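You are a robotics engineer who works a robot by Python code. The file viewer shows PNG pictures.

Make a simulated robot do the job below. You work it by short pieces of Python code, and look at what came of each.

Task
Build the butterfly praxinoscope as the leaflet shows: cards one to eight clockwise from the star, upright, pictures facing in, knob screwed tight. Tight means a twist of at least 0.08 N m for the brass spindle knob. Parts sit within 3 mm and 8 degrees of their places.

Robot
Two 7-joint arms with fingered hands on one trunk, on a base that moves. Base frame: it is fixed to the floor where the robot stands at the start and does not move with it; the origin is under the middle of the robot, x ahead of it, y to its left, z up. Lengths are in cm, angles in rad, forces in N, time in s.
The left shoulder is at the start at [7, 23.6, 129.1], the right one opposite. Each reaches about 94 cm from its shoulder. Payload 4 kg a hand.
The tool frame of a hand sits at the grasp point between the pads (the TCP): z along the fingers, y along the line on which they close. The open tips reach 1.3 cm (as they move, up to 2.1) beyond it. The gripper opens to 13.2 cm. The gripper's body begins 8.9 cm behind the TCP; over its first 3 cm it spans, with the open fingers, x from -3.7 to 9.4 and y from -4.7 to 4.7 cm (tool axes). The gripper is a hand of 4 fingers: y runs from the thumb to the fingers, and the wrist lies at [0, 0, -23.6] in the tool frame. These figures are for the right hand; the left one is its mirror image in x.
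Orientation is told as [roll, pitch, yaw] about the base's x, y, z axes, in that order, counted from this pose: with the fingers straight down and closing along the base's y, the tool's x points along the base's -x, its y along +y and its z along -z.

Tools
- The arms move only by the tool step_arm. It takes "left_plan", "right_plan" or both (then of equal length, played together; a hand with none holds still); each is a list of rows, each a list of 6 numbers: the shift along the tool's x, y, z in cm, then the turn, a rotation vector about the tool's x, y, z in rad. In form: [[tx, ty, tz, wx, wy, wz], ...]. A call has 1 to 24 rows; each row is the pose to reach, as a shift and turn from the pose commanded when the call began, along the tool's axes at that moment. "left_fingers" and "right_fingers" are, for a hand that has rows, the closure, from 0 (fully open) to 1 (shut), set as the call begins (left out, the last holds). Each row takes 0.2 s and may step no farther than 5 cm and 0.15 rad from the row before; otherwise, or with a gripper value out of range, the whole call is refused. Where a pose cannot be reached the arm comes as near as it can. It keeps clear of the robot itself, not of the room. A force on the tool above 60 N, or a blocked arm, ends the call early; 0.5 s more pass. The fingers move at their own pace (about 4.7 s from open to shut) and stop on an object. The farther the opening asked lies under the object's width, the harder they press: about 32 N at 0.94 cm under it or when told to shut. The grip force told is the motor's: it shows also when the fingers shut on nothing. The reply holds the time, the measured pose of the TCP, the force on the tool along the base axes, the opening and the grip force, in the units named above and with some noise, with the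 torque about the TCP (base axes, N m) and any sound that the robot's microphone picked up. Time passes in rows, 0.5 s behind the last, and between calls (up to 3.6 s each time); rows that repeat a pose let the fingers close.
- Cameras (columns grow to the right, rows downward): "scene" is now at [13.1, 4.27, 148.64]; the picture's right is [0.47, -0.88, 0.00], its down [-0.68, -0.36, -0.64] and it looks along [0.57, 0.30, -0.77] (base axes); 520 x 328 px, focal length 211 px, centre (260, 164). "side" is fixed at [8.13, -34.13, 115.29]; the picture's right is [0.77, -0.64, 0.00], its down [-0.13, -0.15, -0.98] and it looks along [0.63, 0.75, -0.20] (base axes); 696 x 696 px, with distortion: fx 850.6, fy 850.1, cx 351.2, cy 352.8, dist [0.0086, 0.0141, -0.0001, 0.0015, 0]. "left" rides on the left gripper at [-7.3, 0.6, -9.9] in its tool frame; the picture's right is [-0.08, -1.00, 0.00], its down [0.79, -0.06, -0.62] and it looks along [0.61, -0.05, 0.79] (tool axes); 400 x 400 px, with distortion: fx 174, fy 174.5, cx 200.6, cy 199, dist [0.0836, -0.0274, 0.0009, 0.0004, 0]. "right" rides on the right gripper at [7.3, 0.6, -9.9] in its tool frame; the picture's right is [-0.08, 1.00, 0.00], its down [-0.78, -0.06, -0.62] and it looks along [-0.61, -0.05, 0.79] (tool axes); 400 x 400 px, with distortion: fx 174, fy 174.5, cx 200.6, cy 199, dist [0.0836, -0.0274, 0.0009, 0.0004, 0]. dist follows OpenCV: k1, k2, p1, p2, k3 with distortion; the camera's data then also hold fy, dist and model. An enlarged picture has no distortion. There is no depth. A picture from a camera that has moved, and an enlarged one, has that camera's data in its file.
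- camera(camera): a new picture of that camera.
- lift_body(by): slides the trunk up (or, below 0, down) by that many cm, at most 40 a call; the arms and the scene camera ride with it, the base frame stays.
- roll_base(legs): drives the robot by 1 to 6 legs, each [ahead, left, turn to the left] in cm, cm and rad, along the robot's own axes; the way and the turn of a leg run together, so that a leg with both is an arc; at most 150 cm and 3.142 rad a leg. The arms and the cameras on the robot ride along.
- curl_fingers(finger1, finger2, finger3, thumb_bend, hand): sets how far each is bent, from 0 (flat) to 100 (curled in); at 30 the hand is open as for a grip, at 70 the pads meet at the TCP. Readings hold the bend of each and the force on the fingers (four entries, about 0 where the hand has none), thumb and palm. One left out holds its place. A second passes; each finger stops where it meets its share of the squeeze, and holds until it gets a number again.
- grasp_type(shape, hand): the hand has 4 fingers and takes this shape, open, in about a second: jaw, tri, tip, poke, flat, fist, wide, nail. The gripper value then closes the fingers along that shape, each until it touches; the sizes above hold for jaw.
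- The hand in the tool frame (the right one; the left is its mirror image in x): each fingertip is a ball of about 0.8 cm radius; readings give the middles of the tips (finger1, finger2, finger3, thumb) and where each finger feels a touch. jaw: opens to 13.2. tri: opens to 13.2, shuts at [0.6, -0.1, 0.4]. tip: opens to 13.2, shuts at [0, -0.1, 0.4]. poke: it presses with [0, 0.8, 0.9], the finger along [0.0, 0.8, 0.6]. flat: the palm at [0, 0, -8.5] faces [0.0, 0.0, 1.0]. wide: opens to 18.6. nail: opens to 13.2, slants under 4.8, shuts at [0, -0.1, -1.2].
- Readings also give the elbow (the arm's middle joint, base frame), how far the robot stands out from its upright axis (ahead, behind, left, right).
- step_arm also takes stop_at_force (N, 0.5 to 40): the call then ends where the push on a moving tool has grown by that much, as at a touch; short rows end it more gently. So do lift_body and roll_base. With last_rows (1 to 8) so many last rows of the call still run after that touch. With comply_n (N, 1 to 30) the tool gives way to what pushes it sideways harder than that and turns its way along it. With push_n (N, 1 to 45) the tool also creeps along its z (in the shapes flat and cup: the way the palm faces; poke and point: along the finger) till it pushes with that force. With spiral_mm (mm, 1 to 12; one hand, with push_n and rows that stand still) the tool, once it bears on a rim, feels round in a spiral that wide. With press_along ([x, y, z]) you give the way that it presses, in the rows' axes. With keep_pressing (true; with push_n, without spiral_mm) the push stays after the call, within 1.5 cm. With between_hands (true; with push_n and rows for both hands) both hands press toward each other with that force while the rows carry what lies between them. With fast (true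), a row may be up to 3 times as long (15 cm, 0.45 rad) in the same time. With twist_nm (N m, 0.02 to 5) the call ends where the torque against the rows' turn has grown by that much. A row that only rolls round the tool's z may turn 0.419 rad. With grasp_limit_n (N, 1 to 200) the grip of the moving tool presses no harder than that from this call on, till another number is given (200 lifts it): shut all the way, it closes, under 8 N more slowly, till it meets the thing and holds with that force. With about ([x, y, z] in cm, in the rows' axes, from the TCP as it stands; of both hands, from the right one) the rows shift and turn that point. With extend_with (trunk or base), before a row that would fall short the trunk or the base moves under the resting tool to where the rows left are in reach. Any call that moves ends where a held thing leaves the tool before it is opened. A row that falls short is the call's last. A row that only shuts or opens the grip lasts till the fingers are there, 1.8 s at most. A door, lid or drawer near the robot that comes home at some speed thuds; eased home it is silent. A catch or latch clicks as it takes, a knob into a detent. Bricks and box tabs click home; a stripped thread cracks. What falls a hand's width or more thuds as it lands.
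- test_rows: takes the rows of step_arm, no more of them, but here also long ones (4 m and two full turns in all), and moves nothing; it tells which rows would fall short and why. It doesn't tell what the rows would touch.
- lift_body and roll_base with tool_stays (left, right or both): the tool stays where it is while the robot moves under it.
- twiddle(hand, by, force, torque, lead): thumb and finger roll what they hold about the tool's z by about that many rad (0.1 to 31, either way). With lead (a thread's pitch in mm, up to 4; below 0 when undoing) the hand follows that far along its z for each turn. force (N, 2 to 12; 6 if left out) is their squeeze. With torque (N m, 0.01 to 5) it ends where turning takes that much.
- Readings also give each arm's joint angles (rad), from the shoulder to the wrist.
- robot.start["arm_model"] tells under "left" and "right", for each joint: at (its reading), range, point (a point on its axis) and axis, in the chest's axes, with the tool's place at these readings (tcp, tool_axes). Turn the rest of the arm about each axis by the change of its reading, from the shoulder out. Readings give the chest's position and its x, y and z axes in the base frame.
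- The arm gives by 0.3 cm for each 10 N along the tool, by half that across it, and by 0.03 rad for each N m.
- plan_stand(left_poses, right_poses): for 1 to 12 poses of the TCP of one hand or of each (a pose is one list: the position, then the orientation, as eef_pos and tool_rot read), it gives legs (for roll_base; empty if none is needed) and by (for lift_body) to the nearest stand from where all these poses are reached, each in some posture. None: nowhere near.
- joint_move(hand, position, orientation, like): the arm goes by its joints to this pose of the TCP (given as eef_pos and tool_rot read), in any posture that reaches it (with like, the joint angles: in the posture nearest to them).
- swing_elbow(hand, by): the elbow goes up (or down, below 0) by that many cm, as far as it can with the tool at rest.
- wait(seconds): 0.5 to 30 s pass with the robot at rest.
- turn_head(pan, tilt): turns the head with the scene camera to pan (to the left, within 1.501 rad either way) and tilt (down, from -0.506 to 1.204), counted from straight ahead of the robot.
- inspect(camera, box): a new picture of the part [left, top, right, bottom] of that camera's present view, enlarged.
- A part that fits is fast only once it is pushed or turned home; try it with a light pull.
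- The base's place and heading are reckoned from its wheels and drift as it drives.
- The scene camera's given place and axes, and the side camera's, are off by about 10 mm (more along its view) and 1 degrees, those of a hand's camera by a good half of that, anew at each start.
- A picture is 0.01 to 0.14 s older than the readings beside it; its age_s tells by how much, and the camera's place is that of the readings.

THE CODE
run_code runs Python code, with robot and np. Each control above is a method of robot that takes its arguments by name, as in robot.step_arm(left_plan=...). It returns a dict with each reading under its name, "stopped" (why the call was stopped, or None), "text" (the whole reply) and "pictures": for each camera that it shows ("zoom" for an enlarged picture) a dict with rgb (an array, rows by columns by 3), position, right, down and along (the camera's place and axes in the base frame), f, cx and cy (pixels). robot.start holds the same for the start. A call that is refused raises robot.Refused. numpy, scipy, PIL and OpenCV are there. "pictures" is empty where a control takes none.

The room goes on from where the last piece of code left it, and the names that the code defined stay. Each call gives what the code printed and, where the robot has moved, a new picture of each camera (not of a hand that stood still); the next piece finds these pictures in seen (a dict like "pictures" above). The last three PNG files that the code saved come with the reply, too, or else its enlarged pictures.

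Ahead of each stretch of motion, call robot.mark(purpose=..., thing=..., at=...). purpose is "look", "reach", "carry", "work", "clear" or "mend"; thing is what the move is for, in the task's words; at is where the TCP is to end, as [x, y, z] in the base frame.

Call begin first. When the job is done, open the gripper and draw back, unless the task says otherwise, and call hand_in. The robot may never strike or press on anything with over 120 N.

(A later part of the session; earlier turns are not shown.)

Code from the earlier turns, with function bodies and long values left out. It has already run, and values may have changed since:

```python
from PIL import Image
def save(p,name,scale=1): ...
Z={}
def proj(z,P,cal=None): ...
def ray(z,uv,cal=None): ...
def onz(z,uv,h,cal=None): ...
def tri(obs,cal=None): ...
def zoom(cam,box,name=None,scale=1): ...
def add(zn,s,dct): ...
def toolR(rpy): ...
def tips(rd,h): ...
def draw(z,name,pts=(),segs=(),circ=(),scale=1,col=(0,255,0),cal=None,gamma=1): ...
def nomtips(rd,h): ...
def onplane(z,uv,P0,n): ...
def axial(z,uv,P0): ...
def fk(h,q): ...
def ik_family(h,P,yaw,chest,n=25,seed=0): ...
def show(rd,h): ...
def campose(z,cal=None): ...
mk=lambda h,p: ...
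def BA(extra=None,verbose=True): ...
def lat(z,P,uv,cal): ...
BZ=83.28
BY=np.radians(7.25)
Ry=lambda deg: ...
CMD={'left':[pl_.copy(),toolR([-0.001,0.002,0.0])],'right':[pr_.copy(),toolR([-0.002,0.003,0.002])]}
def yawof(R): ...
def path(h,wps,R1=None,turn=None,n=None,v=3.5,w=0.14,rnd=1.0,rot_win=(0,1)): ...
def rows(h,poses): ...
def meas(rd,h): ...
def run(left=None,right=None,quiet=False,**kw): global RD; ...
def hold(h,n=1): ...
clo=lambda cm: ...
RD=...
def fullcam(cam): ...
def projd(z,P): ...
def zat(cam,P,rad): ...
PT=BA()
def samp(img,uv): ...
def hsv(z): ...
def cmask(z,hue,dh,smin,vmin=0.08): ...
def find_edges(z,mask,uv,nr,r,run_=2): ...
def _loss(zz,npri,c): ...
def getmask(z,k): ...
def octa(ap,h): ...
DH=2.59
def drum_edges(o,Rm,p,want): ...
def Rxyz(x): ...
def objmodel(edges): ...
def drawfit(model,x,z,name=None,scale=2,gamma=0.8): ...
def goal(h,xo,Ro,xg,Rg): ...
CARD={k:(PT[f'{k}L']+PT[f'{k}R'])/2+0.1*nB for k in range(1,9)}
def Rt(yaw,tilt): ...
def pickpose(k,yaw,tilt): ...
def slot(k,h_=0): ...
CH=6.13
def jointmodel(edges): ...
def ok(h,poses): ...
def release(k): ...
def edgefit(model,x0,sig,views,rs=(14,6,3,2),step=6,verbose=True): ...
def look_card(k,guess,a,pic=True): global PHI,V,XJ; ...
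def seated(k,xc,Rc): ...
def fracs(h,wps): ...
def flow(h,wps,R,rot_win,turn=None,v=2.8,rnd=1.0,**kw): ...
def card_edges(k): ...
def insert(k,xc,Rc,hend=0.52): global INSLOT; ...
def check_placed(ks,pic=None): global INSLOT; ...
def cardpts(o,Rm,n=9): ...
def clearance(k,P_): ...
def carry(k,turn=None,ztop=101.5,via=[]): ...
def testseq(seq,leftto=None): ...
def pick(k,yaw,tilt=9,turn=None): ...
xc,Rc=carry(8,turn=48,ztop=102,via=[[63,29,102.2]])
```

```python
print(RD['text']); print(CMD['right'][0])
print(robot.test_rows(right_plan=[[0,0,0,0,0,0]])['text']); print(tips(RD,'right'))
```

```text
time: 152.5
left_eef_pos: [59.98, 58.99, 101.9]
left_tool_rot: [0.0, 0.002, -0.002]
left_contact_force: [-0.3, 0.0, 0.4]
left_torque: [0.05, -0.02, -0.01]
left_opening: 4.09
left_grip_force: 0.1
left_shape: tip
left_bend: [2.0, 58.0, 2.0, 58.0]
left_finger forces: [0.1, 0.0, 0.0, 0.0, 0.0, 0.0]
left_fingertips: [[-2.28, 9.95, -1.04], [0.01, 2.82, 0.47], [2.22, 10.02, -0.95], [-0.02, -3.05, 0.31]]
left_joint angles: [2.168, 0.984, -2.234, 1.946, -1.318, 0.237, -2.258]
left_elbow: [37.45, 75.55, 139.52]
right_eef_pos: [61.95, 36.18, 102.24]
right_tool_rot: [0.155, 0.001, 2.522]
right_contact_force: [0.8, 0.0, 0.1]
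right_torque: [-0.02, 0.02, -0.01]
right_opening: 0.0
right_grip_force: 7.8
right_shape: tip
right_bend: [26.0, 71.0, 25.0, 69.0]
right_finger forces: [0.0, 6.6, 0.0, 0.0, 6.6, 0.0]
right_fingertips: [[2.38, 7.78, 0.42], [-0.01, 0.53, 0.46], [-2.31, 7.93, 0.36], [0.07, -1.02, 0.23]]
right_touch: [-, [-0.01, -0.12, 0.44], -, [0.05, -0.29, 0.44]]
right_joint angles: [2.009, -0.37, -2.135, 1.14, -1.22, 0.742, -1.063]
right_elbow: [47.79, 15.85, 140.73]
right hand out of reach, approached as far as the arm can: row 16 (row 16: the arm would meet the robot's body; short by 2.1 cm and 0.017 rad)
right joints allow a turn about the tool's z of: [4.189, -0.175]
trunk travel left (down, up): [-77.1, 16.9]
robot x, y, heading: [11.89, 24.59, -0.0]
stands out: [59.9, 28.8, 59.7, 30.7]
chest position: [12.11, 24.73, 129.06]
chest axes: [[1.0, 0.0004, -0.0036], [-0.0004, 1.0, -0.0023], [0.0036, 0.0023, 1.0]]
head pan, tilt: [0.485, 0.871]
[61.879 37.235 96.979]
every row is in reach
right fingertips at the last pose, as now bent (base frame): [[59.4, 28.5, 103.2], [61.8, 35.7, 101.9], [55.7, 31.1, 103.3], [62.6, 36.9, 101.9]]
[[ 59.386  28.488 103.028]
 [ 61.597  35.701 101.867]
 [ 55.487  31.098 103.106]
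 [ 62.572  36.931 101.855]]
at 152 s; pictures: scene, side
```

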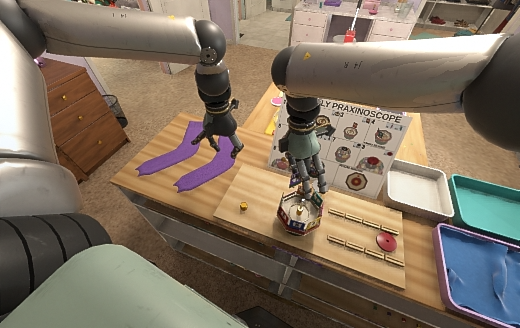

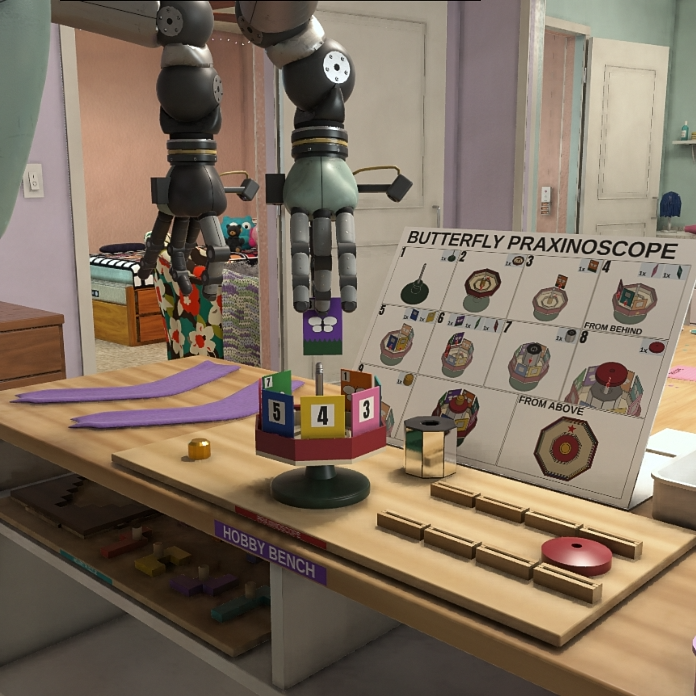

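```python
_run=run
def run(left=None,right=None,**kw):
    rd=_run(left=left,right=right,**kw)
    for h in ('left','right'):
        bad=[k for k in rd if k.startswith(h+' hand out of reach')]
        if bad: CMD[h]=[x_.copy() for x_ in meas(rd,h)]; raise RuntimeError(str(bad)+str(rd[bad[0]]))
    return rd
ph,Rh=CMD['right']; s_,a_=slot(8,DH+0.45+CH)
CMD['right']=[x_.copy() for x_ in meas(RD,'right')]
xc,Rc=look_card(8,s_+CMD['right'][0]-ph-[.1,.1,0],a_-0.02)
s_,a_=slot(8,DH+0.45+CH); pg,Rg=goal('right',xc,Rc,s_,Rxyz([0,0,a_])); print(pg,ph)
P_=path('right',[pg+[0,0,4.6],pg-[0,0,2.6]],Rg,n=14,v=.8,rnd=.3,rot_win=(0,.15))
print(robot.test_rows(right_plan=rows('right',P_))['text'].split('\n')[0])
for d in (1,2,3,5):
    Q=path('right',[pg+[0,d,4.6],pg+[0,d,-2.6]],Rg,n=14,v=1,rnd=.3,rot_win=(0,.15))
    print(d,robot.test_rows(right_plan=rows('right',Q))['text'].split('\n')[0])
    print(d,'left aside:',robot.test_rows(right_plan=rows('right',hold('right',3)+Q),left_plan=rows('left',path('left',[[58,68,102]],None,n=3)+[(np.array([58,68,102.]),Ry(0))]*14))['text'].split('\n')[0])
```

```text
fit [('side', 215, 111, 0.24), ('scene', 94, 39, 0.55), ('right', 116, 54, 0.4), ('right', 122, 122, 0.45)] sd [0.033 0.035 0.016]
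card 8: bottom in slot frame (radial,tang,height) [-0.766 -0.697  8.333] tilt deg [-0.092  0.544 -1.079] PHI 10.80 drum [-0.007  0.011] cam [-0.129 -0.11   0.109] [-0.063 -0.038  0.121]
[61.788 37.144 96.947] [61.879 37.235 96.979]
every row is in reach
1 every row is in reach
1 left aside: every row is in reach
2 right hand would fall short: row 4, 5, 6, 7, 8, 9, 10, 11, 12, 13, 14 (row 4: joint 2, 5 at its end (1 is at the shoulder); short by 0.4 cm and 0.0 rad; no clear posture reaches the last pose from here; it does with the base 10.0 cm ahead and 0.0 to the left; it does with the tool turned by [0.209, -0.14, 0.0] rad about the base axes; with extend_with the robot looks for a place from which the rows are in reach)
2 left aside: right hand would fall short: row 8, 9, 10, 11, 12, 13, 14, 15, 16, 17 (row 8: joint 2, 5 at its end (1 is at the shoulder); short by 1.0 cm and 0.0 rad; no clear posture reaches the last pose from here; it does with the base 10.0 cm ahead and 0.0 to the left; it does with the tool turned by [0.209, -0.14, 0.0] rad about the base axes; with extend_with the robot looks for a place from which the rows are in reach)
3 right hand would fall short: row 4, 5, 6, 7, 8, 9, 10, 11, 12, 13, 14 (row 4: joint 2, 5 at its end (1 is at the shoulder); short by 0.9 cm and 0.0 rad; no clear posture reaches the last pose from here; it does with the base 10.0 cm ahead and 0.0 to the left; it does with the tool turned by [0.209, -0.14, 0.0] rad about the base axes; with extend_with the robot looks for a place from which the rows are in reach)
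3 left aside: right hand would fall short: row 7, 8, 9, 10, 11, 12, 13, 14, 15, 16, 17 (row 7: joint 2, 5 at its end (1 is at the shoulder); short by 0.8 cm and 0.0 rad; no clear posture reaches the last pose from here; it does with the base 10.0 cm ahead and 0.0 to the left; it does with the tool turned by [0.209, -0.14, 0.0] rad about the base axes; with extend_with the robot looks for a place from which the rows are in reach)
5 right hand would fall short: row 3, 4, 5, 6, 7, 8, 9, 10, 11, 12, 13, 14 (row 3: joint 2, 5 at its end (1 is at the shoulder); short by 1.1 cm and 0.0 rad; no clear posture reaches the last pose from here; it does with the base 7.1 cm ahead and 7.1 to the left; it does with the tool turned by [0.209, -0.14, 0.0] rad about the base axes; with extend_with the robot looks for a place from which the rows are in reach)
5 left aside: right hand would fall short: row 6, 7, 8, 9, 10, 11, 12, 13, 14, 15, 16, 17 (row 6: joint 2, 5 at its end (1 is at the shoulder); short by 0.9 cm and 0.0 rad; no clear posture reaches the last pose from here; it does with the base 7.1 cm ahead and 7.1 to the left; it does with the tool turned by [0.209, -0.14, 0.0] rad about the base axes; with extend_with the robot looks for a place from which the rows are in reach)
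at 152 s; pictures: scene, side, a.png
```

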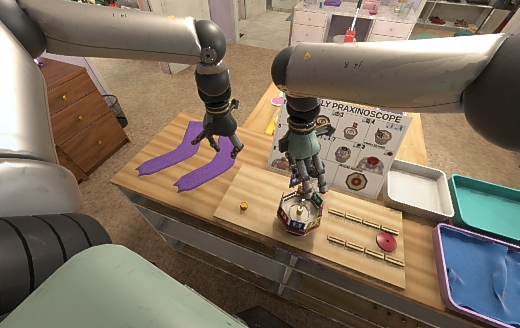

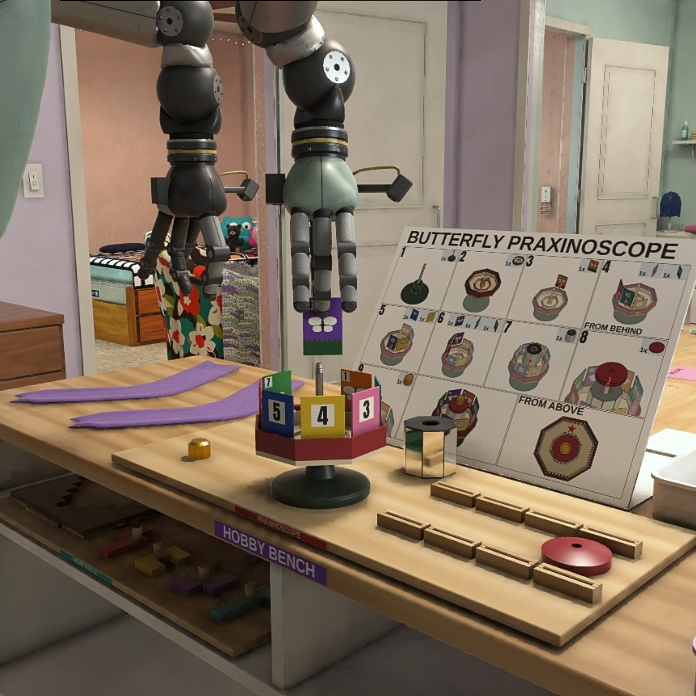

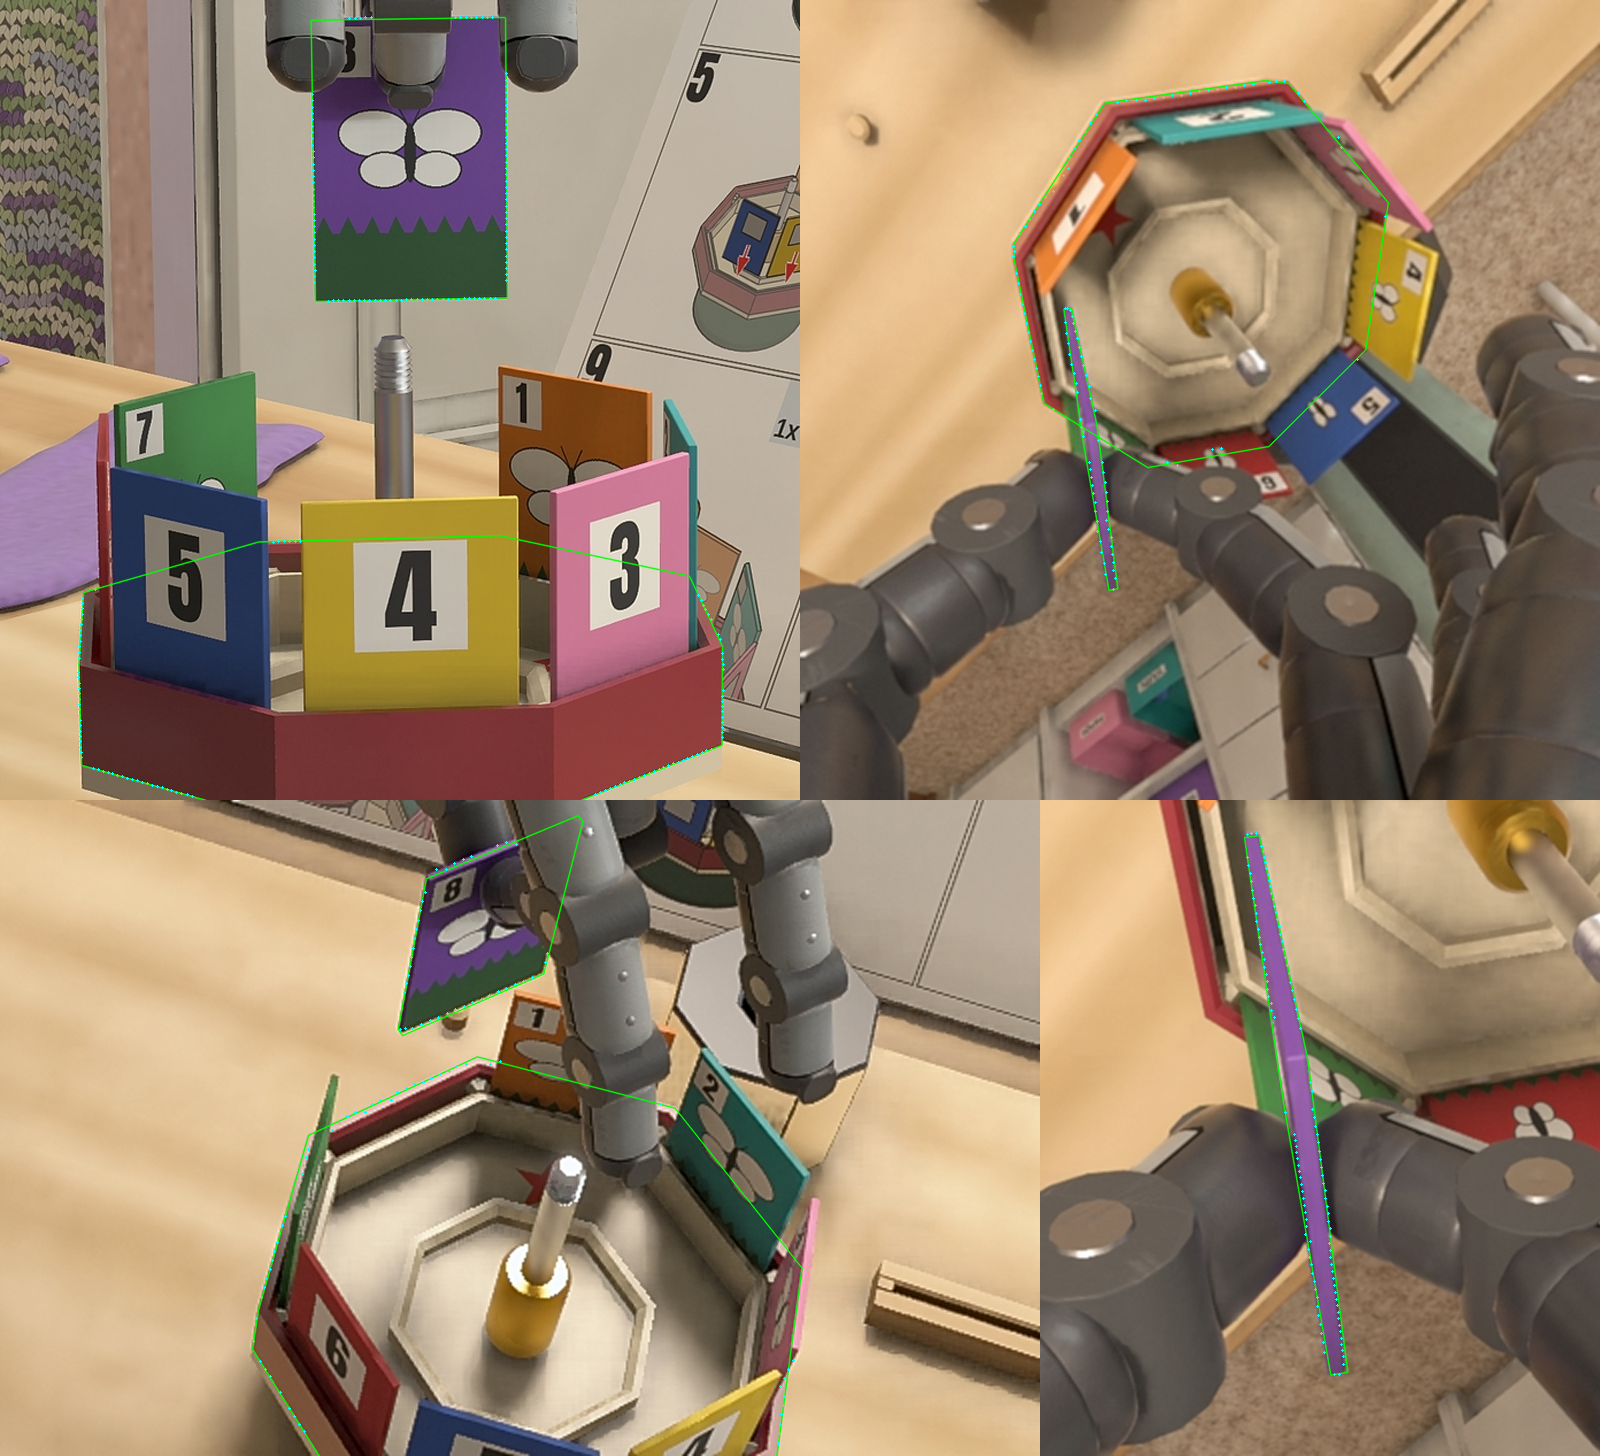

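```python
robot.mark(purpose='carry',thing='card 8',at=(pg-[0,0,2.55]).tolist())
P_=path('right',[pg+[0,0,4.7],pg],Rg,n=13,v=.55,rnd=.3,rot_win=(0,.2))
run(right=ok('right',P_),stop_at_force=3)
xc,Rc=look_card(8,s_,a_)
```

```text
t 155.6 stopped None right pos [62.02, 37.02, 96.95] rot [0.146, -0.004, 2.537] F [0.3, 1.2, 0.0] T [0.01, 0.0, -0.01] open 0.0 grip 8.2 
  ff [0.0, 6.8, 0.0, 0.0, 6.8, 0.0] q [1.871, -0.394, -2.131, 1.073, -1.229, 0.63, -1.091] chest [12.12, 24.71, 129.02]
  >> right_touch [None, [-0.01, -0.11, 0.43], None, [-0.08, -0.31, 0.39]]
  >> right joints allow a turn about the tool's z of [4.189, 0.0]
   right meas-cmd [ 0.232 -0.124  0.003] [ 0.084  0.17  -0.219]
   fit [('side', 234, 70, 0.21), ('scene', 79, 32, 0.43), ('right', 128, 50, 0.49), ('right', 108, 108, 0.5)] sd [0.033 0.032 0.029]
card 8: bottom in slot frame (radial,tang,height) [-0.031 -0.047  3.086] tilt deg [ 0.076  0.042 -0.248] PHI 10.83 drum [0.001 0.02 ] cam [-0.098 -0.079 -0.036] [-0.081  0.037  0.017]
at 156 s; pictures: scene, right, side, a.png
```

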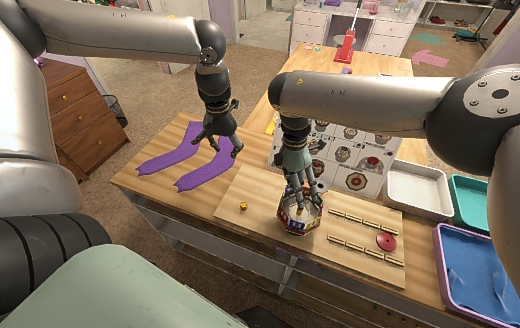

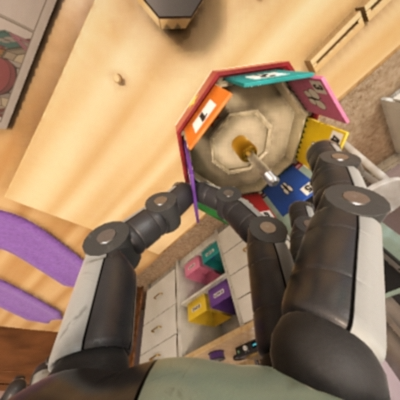

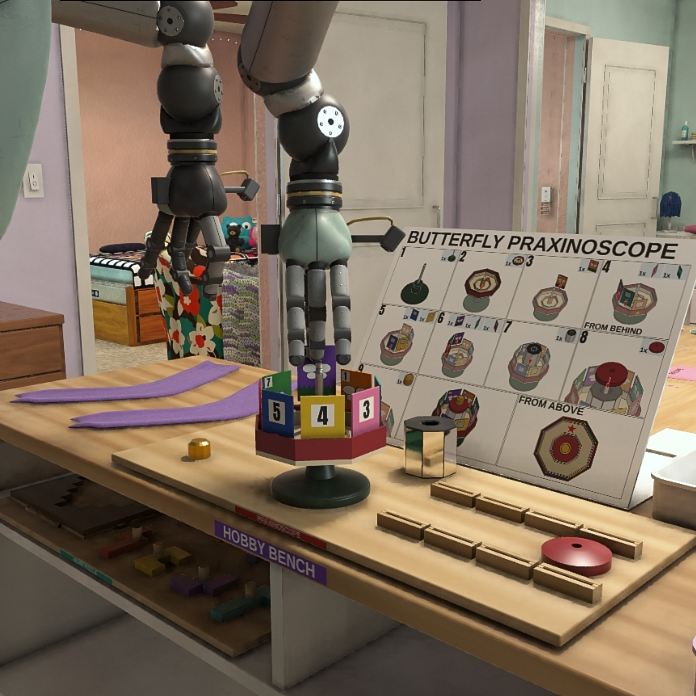

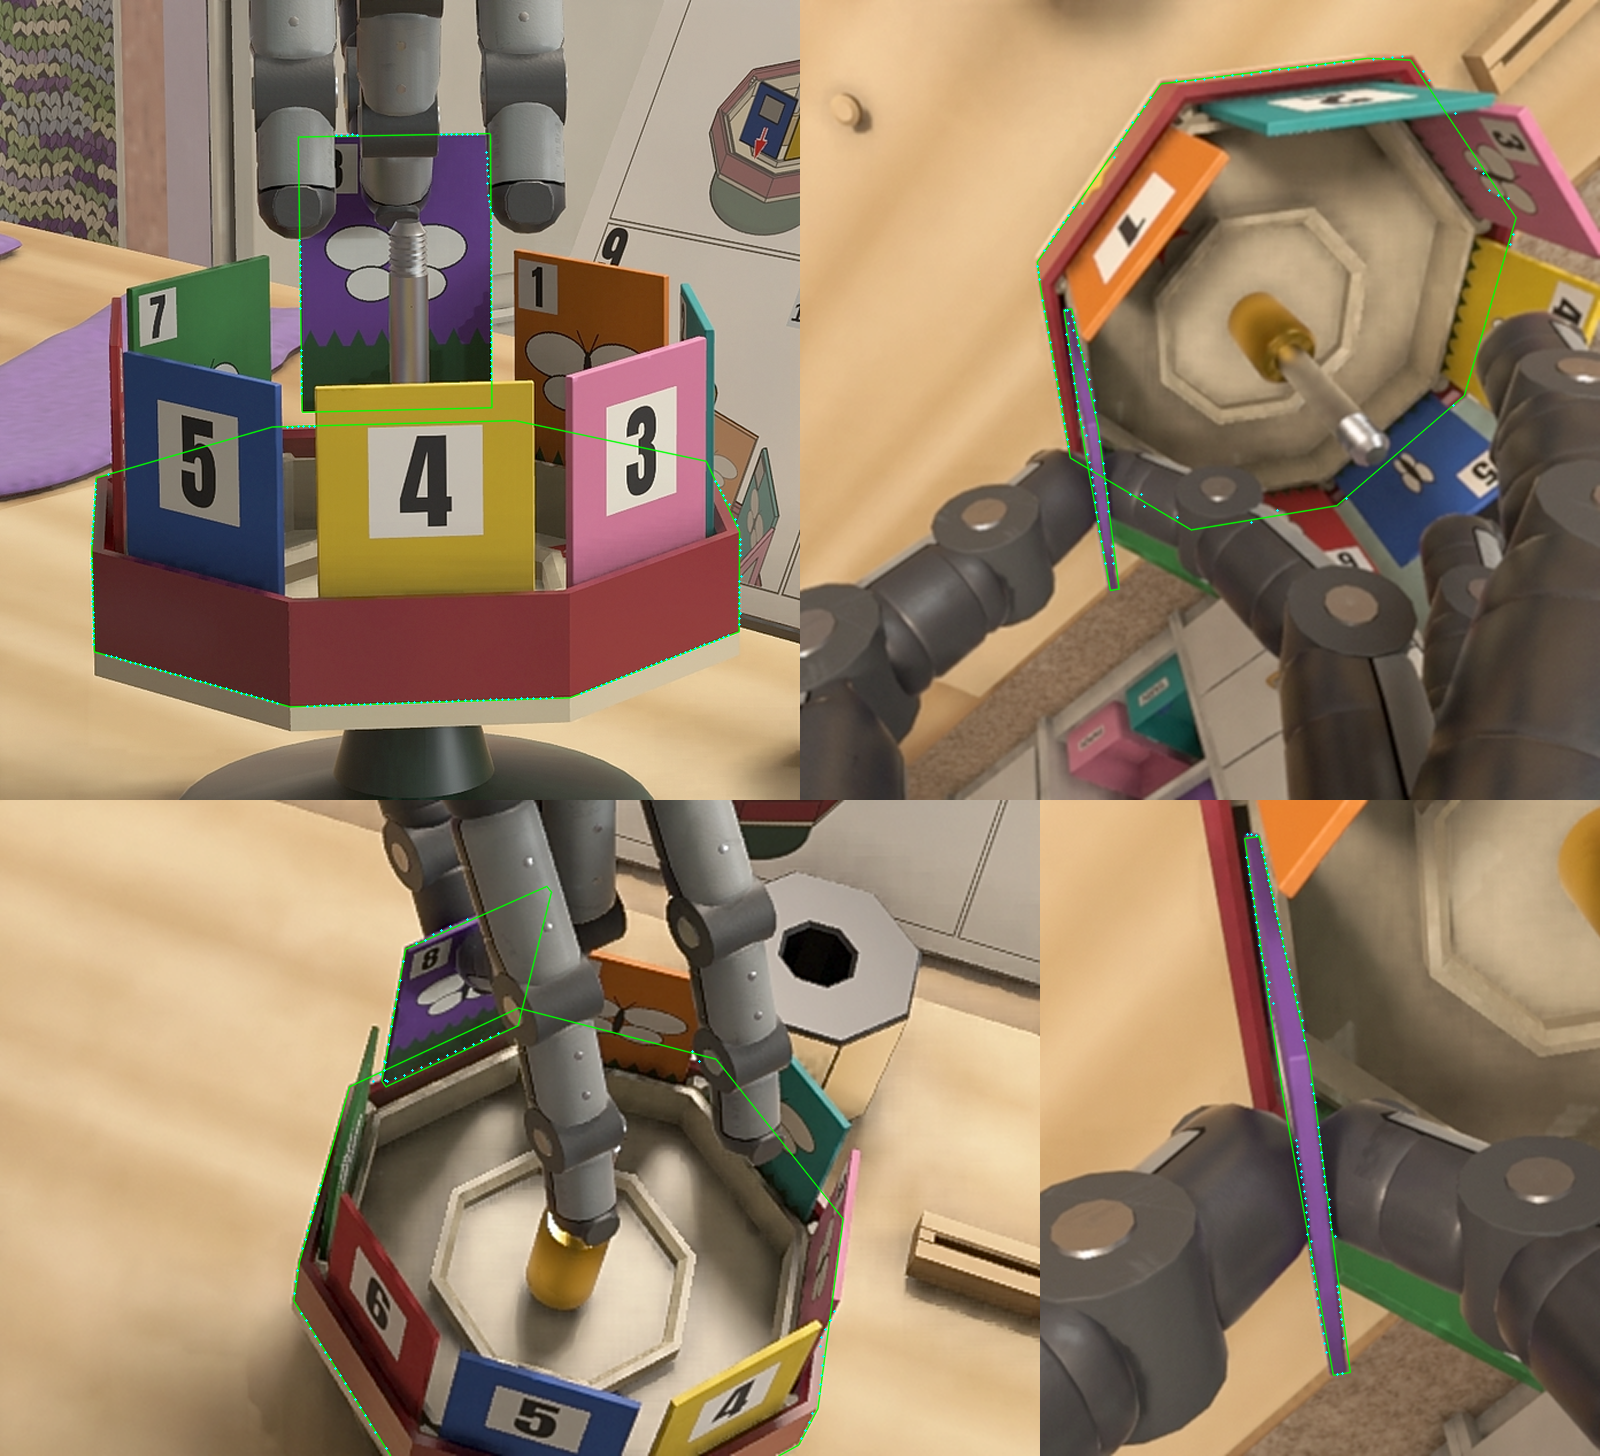

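```python
ok('right',path('right',[CMD['right'][0]-[0,0,2.7]],None,n=8))
xc,Rc=insert(8,xc,Rc); seated(8,xc,Rc)
p=CMD['right'][0].copy(); e=np.array([p[0],p[1]-.6,99.3])
robot.mark(purpose='clear',thing='card 8',at=e.tolist())
run(right=hold('right',3)+path('right',[p+[0,0,2.8],e],None,n=7,v=1.0,rnd=.3),right_fingers=clo(1.8),quiet=True)
check_placed(range(1,9),pic=True)
# mirror: pose from the earlier, unoccluded pictures
mt=[onz(Z['h2_stand'],np.array(uv)/2.5,88.68) for uv in [(637,219),(692,298),(796,328),(881,294),(897,212),(655,146)]]
mt+=[onz(Z['r2_drum'],np.array(uv)/3,88.68) for uv in [(64,1025),(109,963),(196,951),(265,990)]]
mt+=[onz(Z['r3b'],np.array(uv)/3,88.68) for uv in [(164,408),(287,401),(387,454),(402,539)]]
mt+=[onz(Z['s_cardsA'],np.array(uv)/1.5,88.68) for uv in [(313,150),(459,183),(646,182),(757,145)]]
mt=np.array(mt)-PT['mir']; print(np.linalg.norm(mt[:,:2],axis=1),(np.degrees(np.arctan2(mt[:,1],mt[:,0]))%45-22.5))
```

```text
t 158.0 stopped None right pos [61.85, 37.18, 94.52] rot [0.15, -0.004, 2.544] F [0.7, -0.2, 0.5] T [0.02, 0.02, 0.01] open 0.0 grip 7.7 
  ff [0.0, 6.8, 0.0, 0.0, 7.0, 0.0] q [1.806, -0.401, -2.131, 1.04, -1.239, 0.578, -1.117] chest [12.18, 24.69, 129.07]
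  >> right_touch [None, [0.03, -0.15, 0.38], None, [-0.04, -0.31, 0.46]]
  >> right joints allow a turn about the tool's z of [4.189, -1.92]
   right meas-cmd [ 0.092 -0.016  0.139] [-0.1    0.386 -0.066]
   fit [('side', 210, 45, 0.19), ('scene', 62, 10, 0.45), ('right', 111, 28, 0.4), ('right', 64, 64, 0.62)] sd [0.028 0.027 0.029]
card 8: bottom in slot frame (radial,tang,height) [-0.057 -0.043  0.626] tilt deg [-0.042  0.049  0.246] PHI 10.80 drum [0.001 0.02 ] cam [-0.115 -0.081  0.059] [-0.076  0.081  0.017]
   right meas-cmd [ 0.102 -0.076  0.12 ] [-0.005  0.321 -0.066]
drum [0.01  0.032 0.   ] [-0.016 -0.043 10.782]
 card 1 top off [ 0.013  0.08  -0.006] deg [ 0.13  -0.131 -0.201] [60, 15]
 card 2 top off [-0.001  0.029  0.017] deg [ 0.141 -0.048  0.023] [41, 32]
 card 3 top off [-0.005  0.072  0.032] deg [ 0.044 -0.105  0.075] [84, 25]
 card 4 top off [-0.012 -0.019  0.026] deg [-0.037  0.056  0.217] [96, 33]
 card 5 top off [ 0.019 -0.089  0.006] deg [-0.126  0.121 -0.647] [69, 35]
 card 6 top off [ 0.046 -0.011  0.012] deg [-0.141 -0.289  0.222] [62, 27]
 card 7 top off [0.073 0.008 0.027] deg [-0.081 -0.189  0.488] [57, 30]
 card 8 top off [0.013 0.001 0.02 ] deg [ 0.156 -0.06   0.01 ] [67, 27]
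[2.953 3.041 3.012 3.039 3.018 2.922 2.933 3.07  2.947 3.01  3.054 3.098 3.107 3.015 3.138 3.093 3.123 3.055] [ 8.033  7.994  7.817  6.705  7.579  9.754  7.498  7.688  7.384  6.714  5.043  7.077  9.715  7.911 10.759  7.603  5.923  3.021]
at 161 s; pictures: scene, right, side, a.png, b.png, c.png
```

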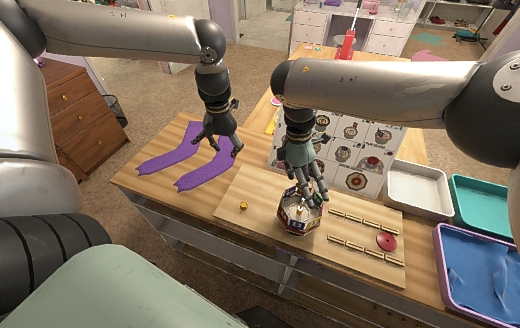

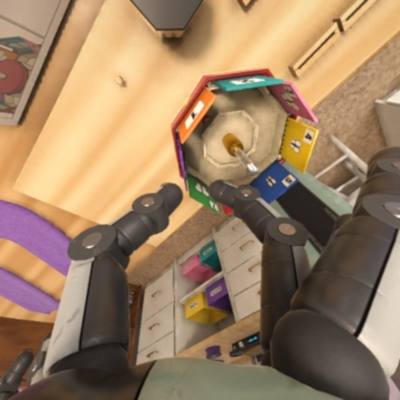

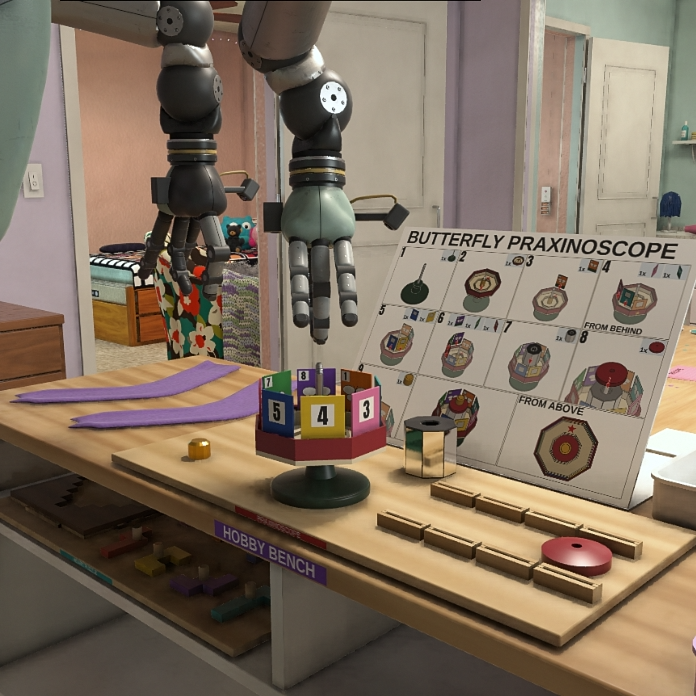

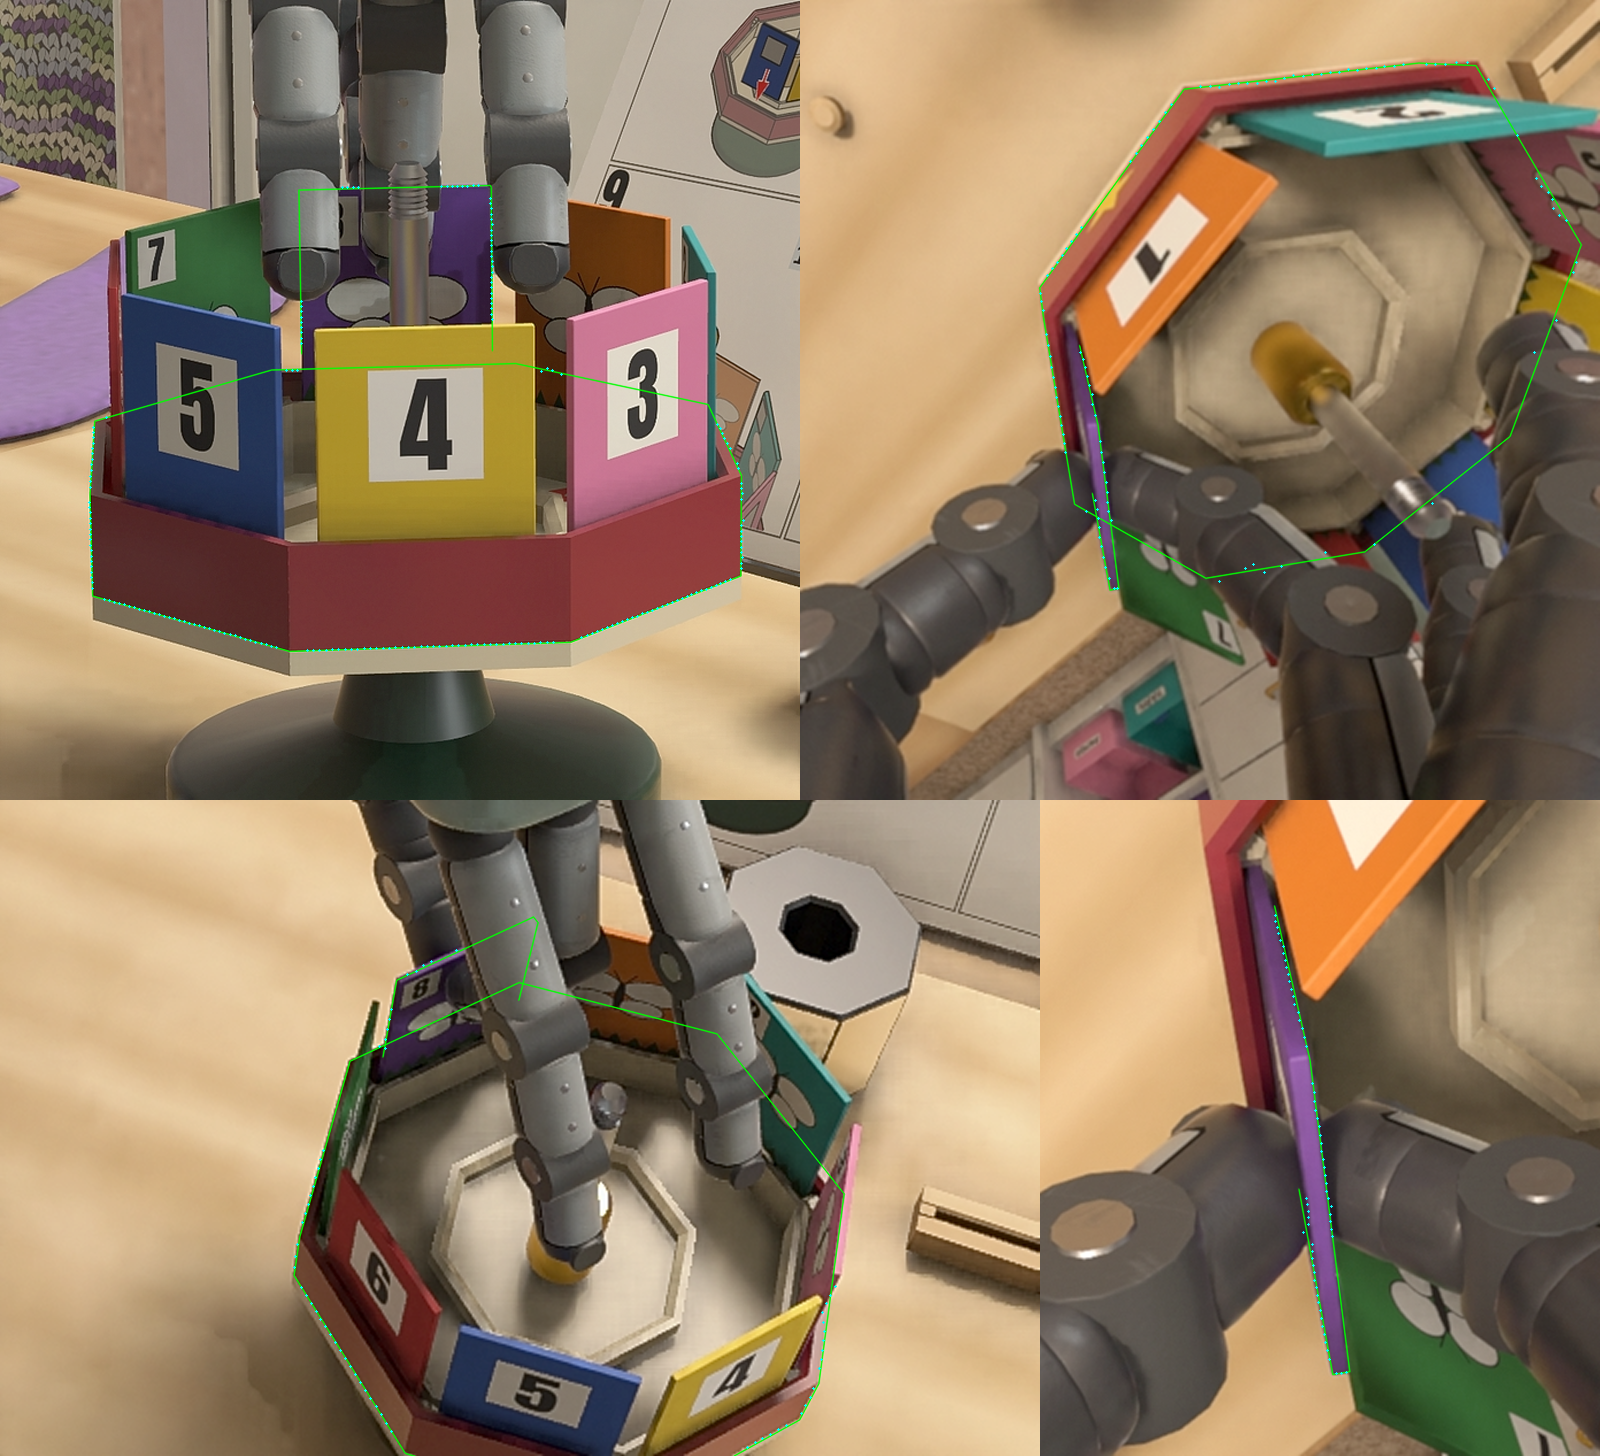

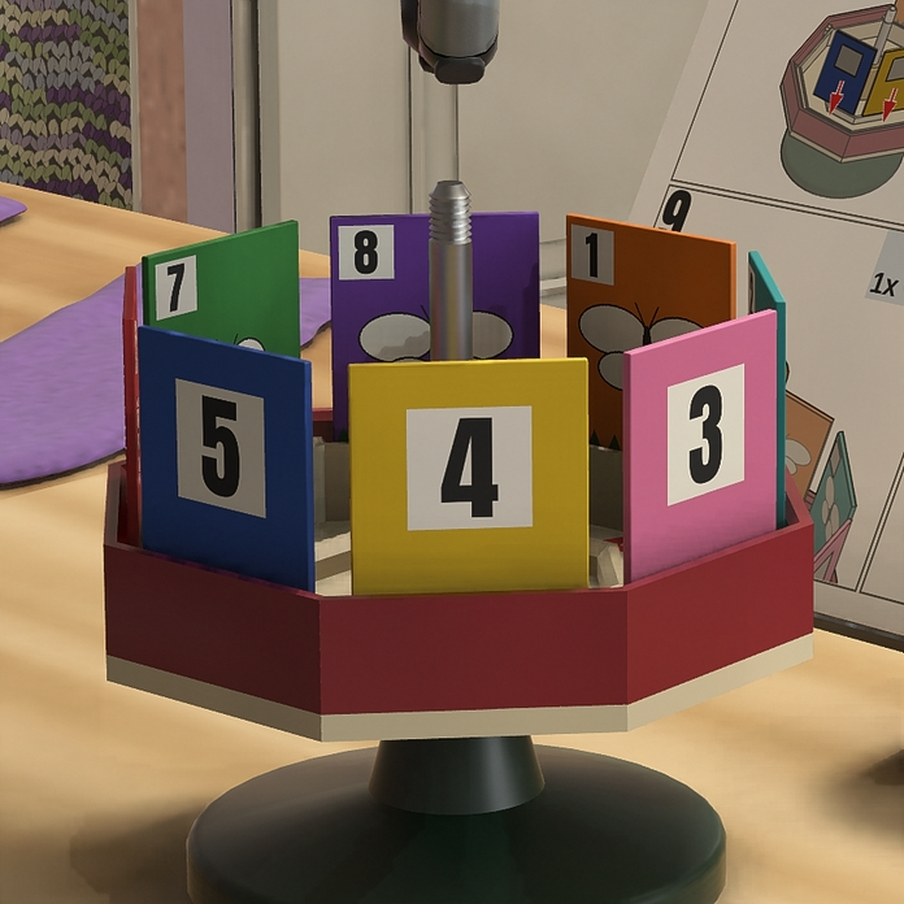

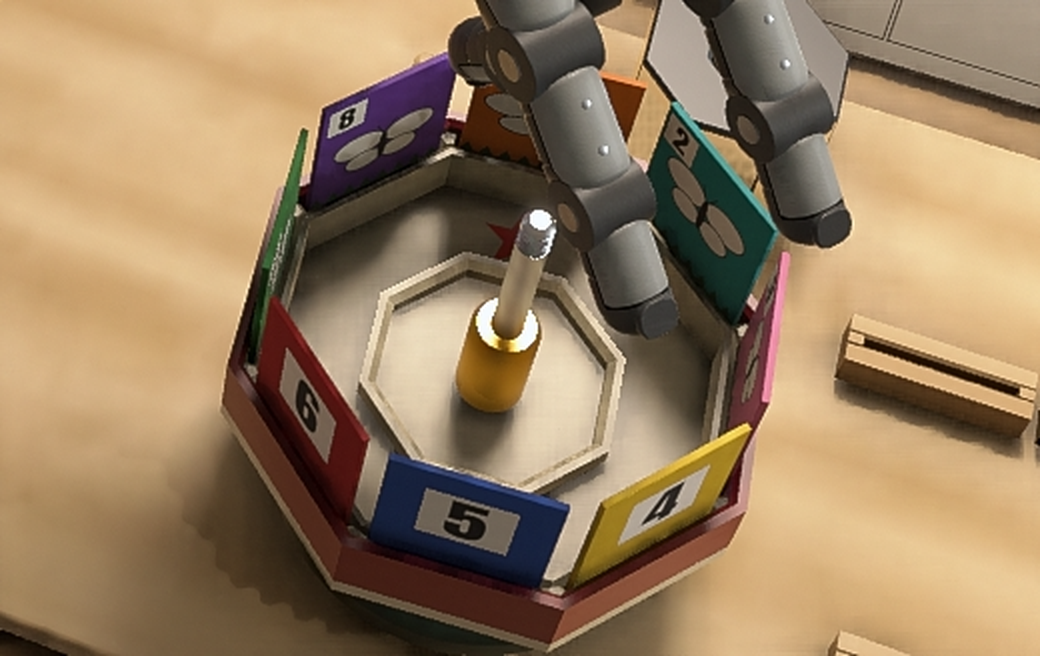

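```python
MIR=np.array([71.62,29.45,88.76]); CAP=np.array([64.92,5.16,84.72]); MH=5.48
pm=MIR+[0,0,-0.35]; Rm_=Ry(7.25)
robot.mark(purpose='reach',thing='mirror prism',at=pm.tolist())
Rr_=path('right',[[63.5,27,100.3],[CAP[0],CAP[1]+3,96],[CAP[0],CAP[1],89.5]],Ry(187.25),n=18,v=3,rnd=1.5,rot_win=(0,.8)); Rr_+= [Rr_[-1]]*5
L=hold('left',3)+path('left',[[70.5,42,101],pm+[0,0,8.5],pm+[0,0,2.6]],Rm_,n=20,v=3,rnd=1.3,rot_win=(0,.7))
print([l for l in robot.test_rows(left_plan=rows('left',L),right_plan=rows('right',Rr_))['text'].split('\n') if 'fingertips' not in l],min(np.linalg.norm((a[0]-b[0])[:2]) for a,b in zip(L,Rr_)))
assert robot.test_rows(left_plan=rows('left',L),right_plan=rows('right',Rr_))['text'].startswith('every')
run(left=L,right=Rr_,left_fingers=clo(7.2),right_fingers=clo(7.2))
def octsegs(o,Rm,ap,h):
    T=octa(ap,h)@Rm.T+o; return [(T[i],T[i+1]) for i in range(8)]
def circsegs(o,Rm,r,h,n=32):
    a=np.linspace(0,2*np.pi,n+1); T=np.stack([r*np.cos(a),r*np.sin(a),np.full(n+1,h)],1)@Rm.T+o; return [(T[i],T[i+1]) for i in range(n)]
zl=zoom('left',[100,70,310,280]); draw(zl,'a.png',segs=octsegs(MIR,Rxyz([0,0,BY]),2.8,-.08)+octsegs(MIR,Rxyz([0,0,BY]),2.8,-MH),pts=[MIR],scale=2.5)
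zr=zoom('right',[95,60,305,270]); draw(zr,'b.png',segs=circsegs(CAP,np.eye(3),2.88,-.55)+circsegs(CAP,np.eye(3),2.88,BZ-CAP[2]),pts=[CAP],scale=2.5)
tl,tr=tips(RD,'left'),tips(RD,'right'); cc=[(tl[1],.8),(tl[3],.93),(tr[1],.8),(tr[3],.93)]
zc=zat('side',CAP+[0,0,2],5); zd=zat('side',MIR,5)
Image.fromarray(np.hstack([draw(zc,None,circ=cc,segs=circsegs(CAP,np.eye(3),2.88,-.55)+circsegs(CAP,np.eye(3),2.88,BZ-CAP[2]),pts=[CAP],scale=1.3),draw(zd,None,circ=cc,segs=octsegs(MIR,Rxyz([0,0,BY]),2.8,-.08),scale=1.3)])).save('c.png')
```

```text
['every row is in reach'] 22.89661963576193
t 167.0 stopped None left pos [71.6, 29.53, 90.99] rot [0.0, 0.0, 0.129] F [-0.4, -0.5, 0.3] T [0.02, 0.02, -0.04] open 7.03 grip 0.1 
  ff [0.1, 0.0, 0.1, 0.0, 0.0, 0.0] q [1.724, 0.12, -2.089, 1.269, -1.131, 0.286, -1.841] chest [12.23, 24.41, 129.11]
  >> left joints allow a turn about the tool's z of [1.396, -5.061]
  >> right joints allow a turn about the tool's z of [5.236, -1.047]
   left meas-cmd [-0.02  0.08 -0.02] [-0.     0.     0.141]
t 167.0 stopped None right pos [65.06, 4.99, 89.4] rot [0.001, -0.003, -3.016] F [-0.5, -0.2, 0.1] T [-0.01, 0.0, -0.01] open 7.24 grip 0.0 
  ff [0.0, 0.0, 0.0, 0.1, 0.1, 0.1] q [1.829, 0.522, -2.232, 1.726, -1.018, 0.14, -2.098] chest [12.23, 24.41, 129.11]
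  >> left joints allow a turn about the tool's z of [1.396, -5.061]
  >> right joints allow a turn about the tool's z of [5.236, -1.047]
   right meas-cmd [ 0.14 -0.17 -0.1 ] [-0.078  0.163 -0.054]
at 167 s; pictures: scene, right, left, side, a.png, b.png, c.png
```

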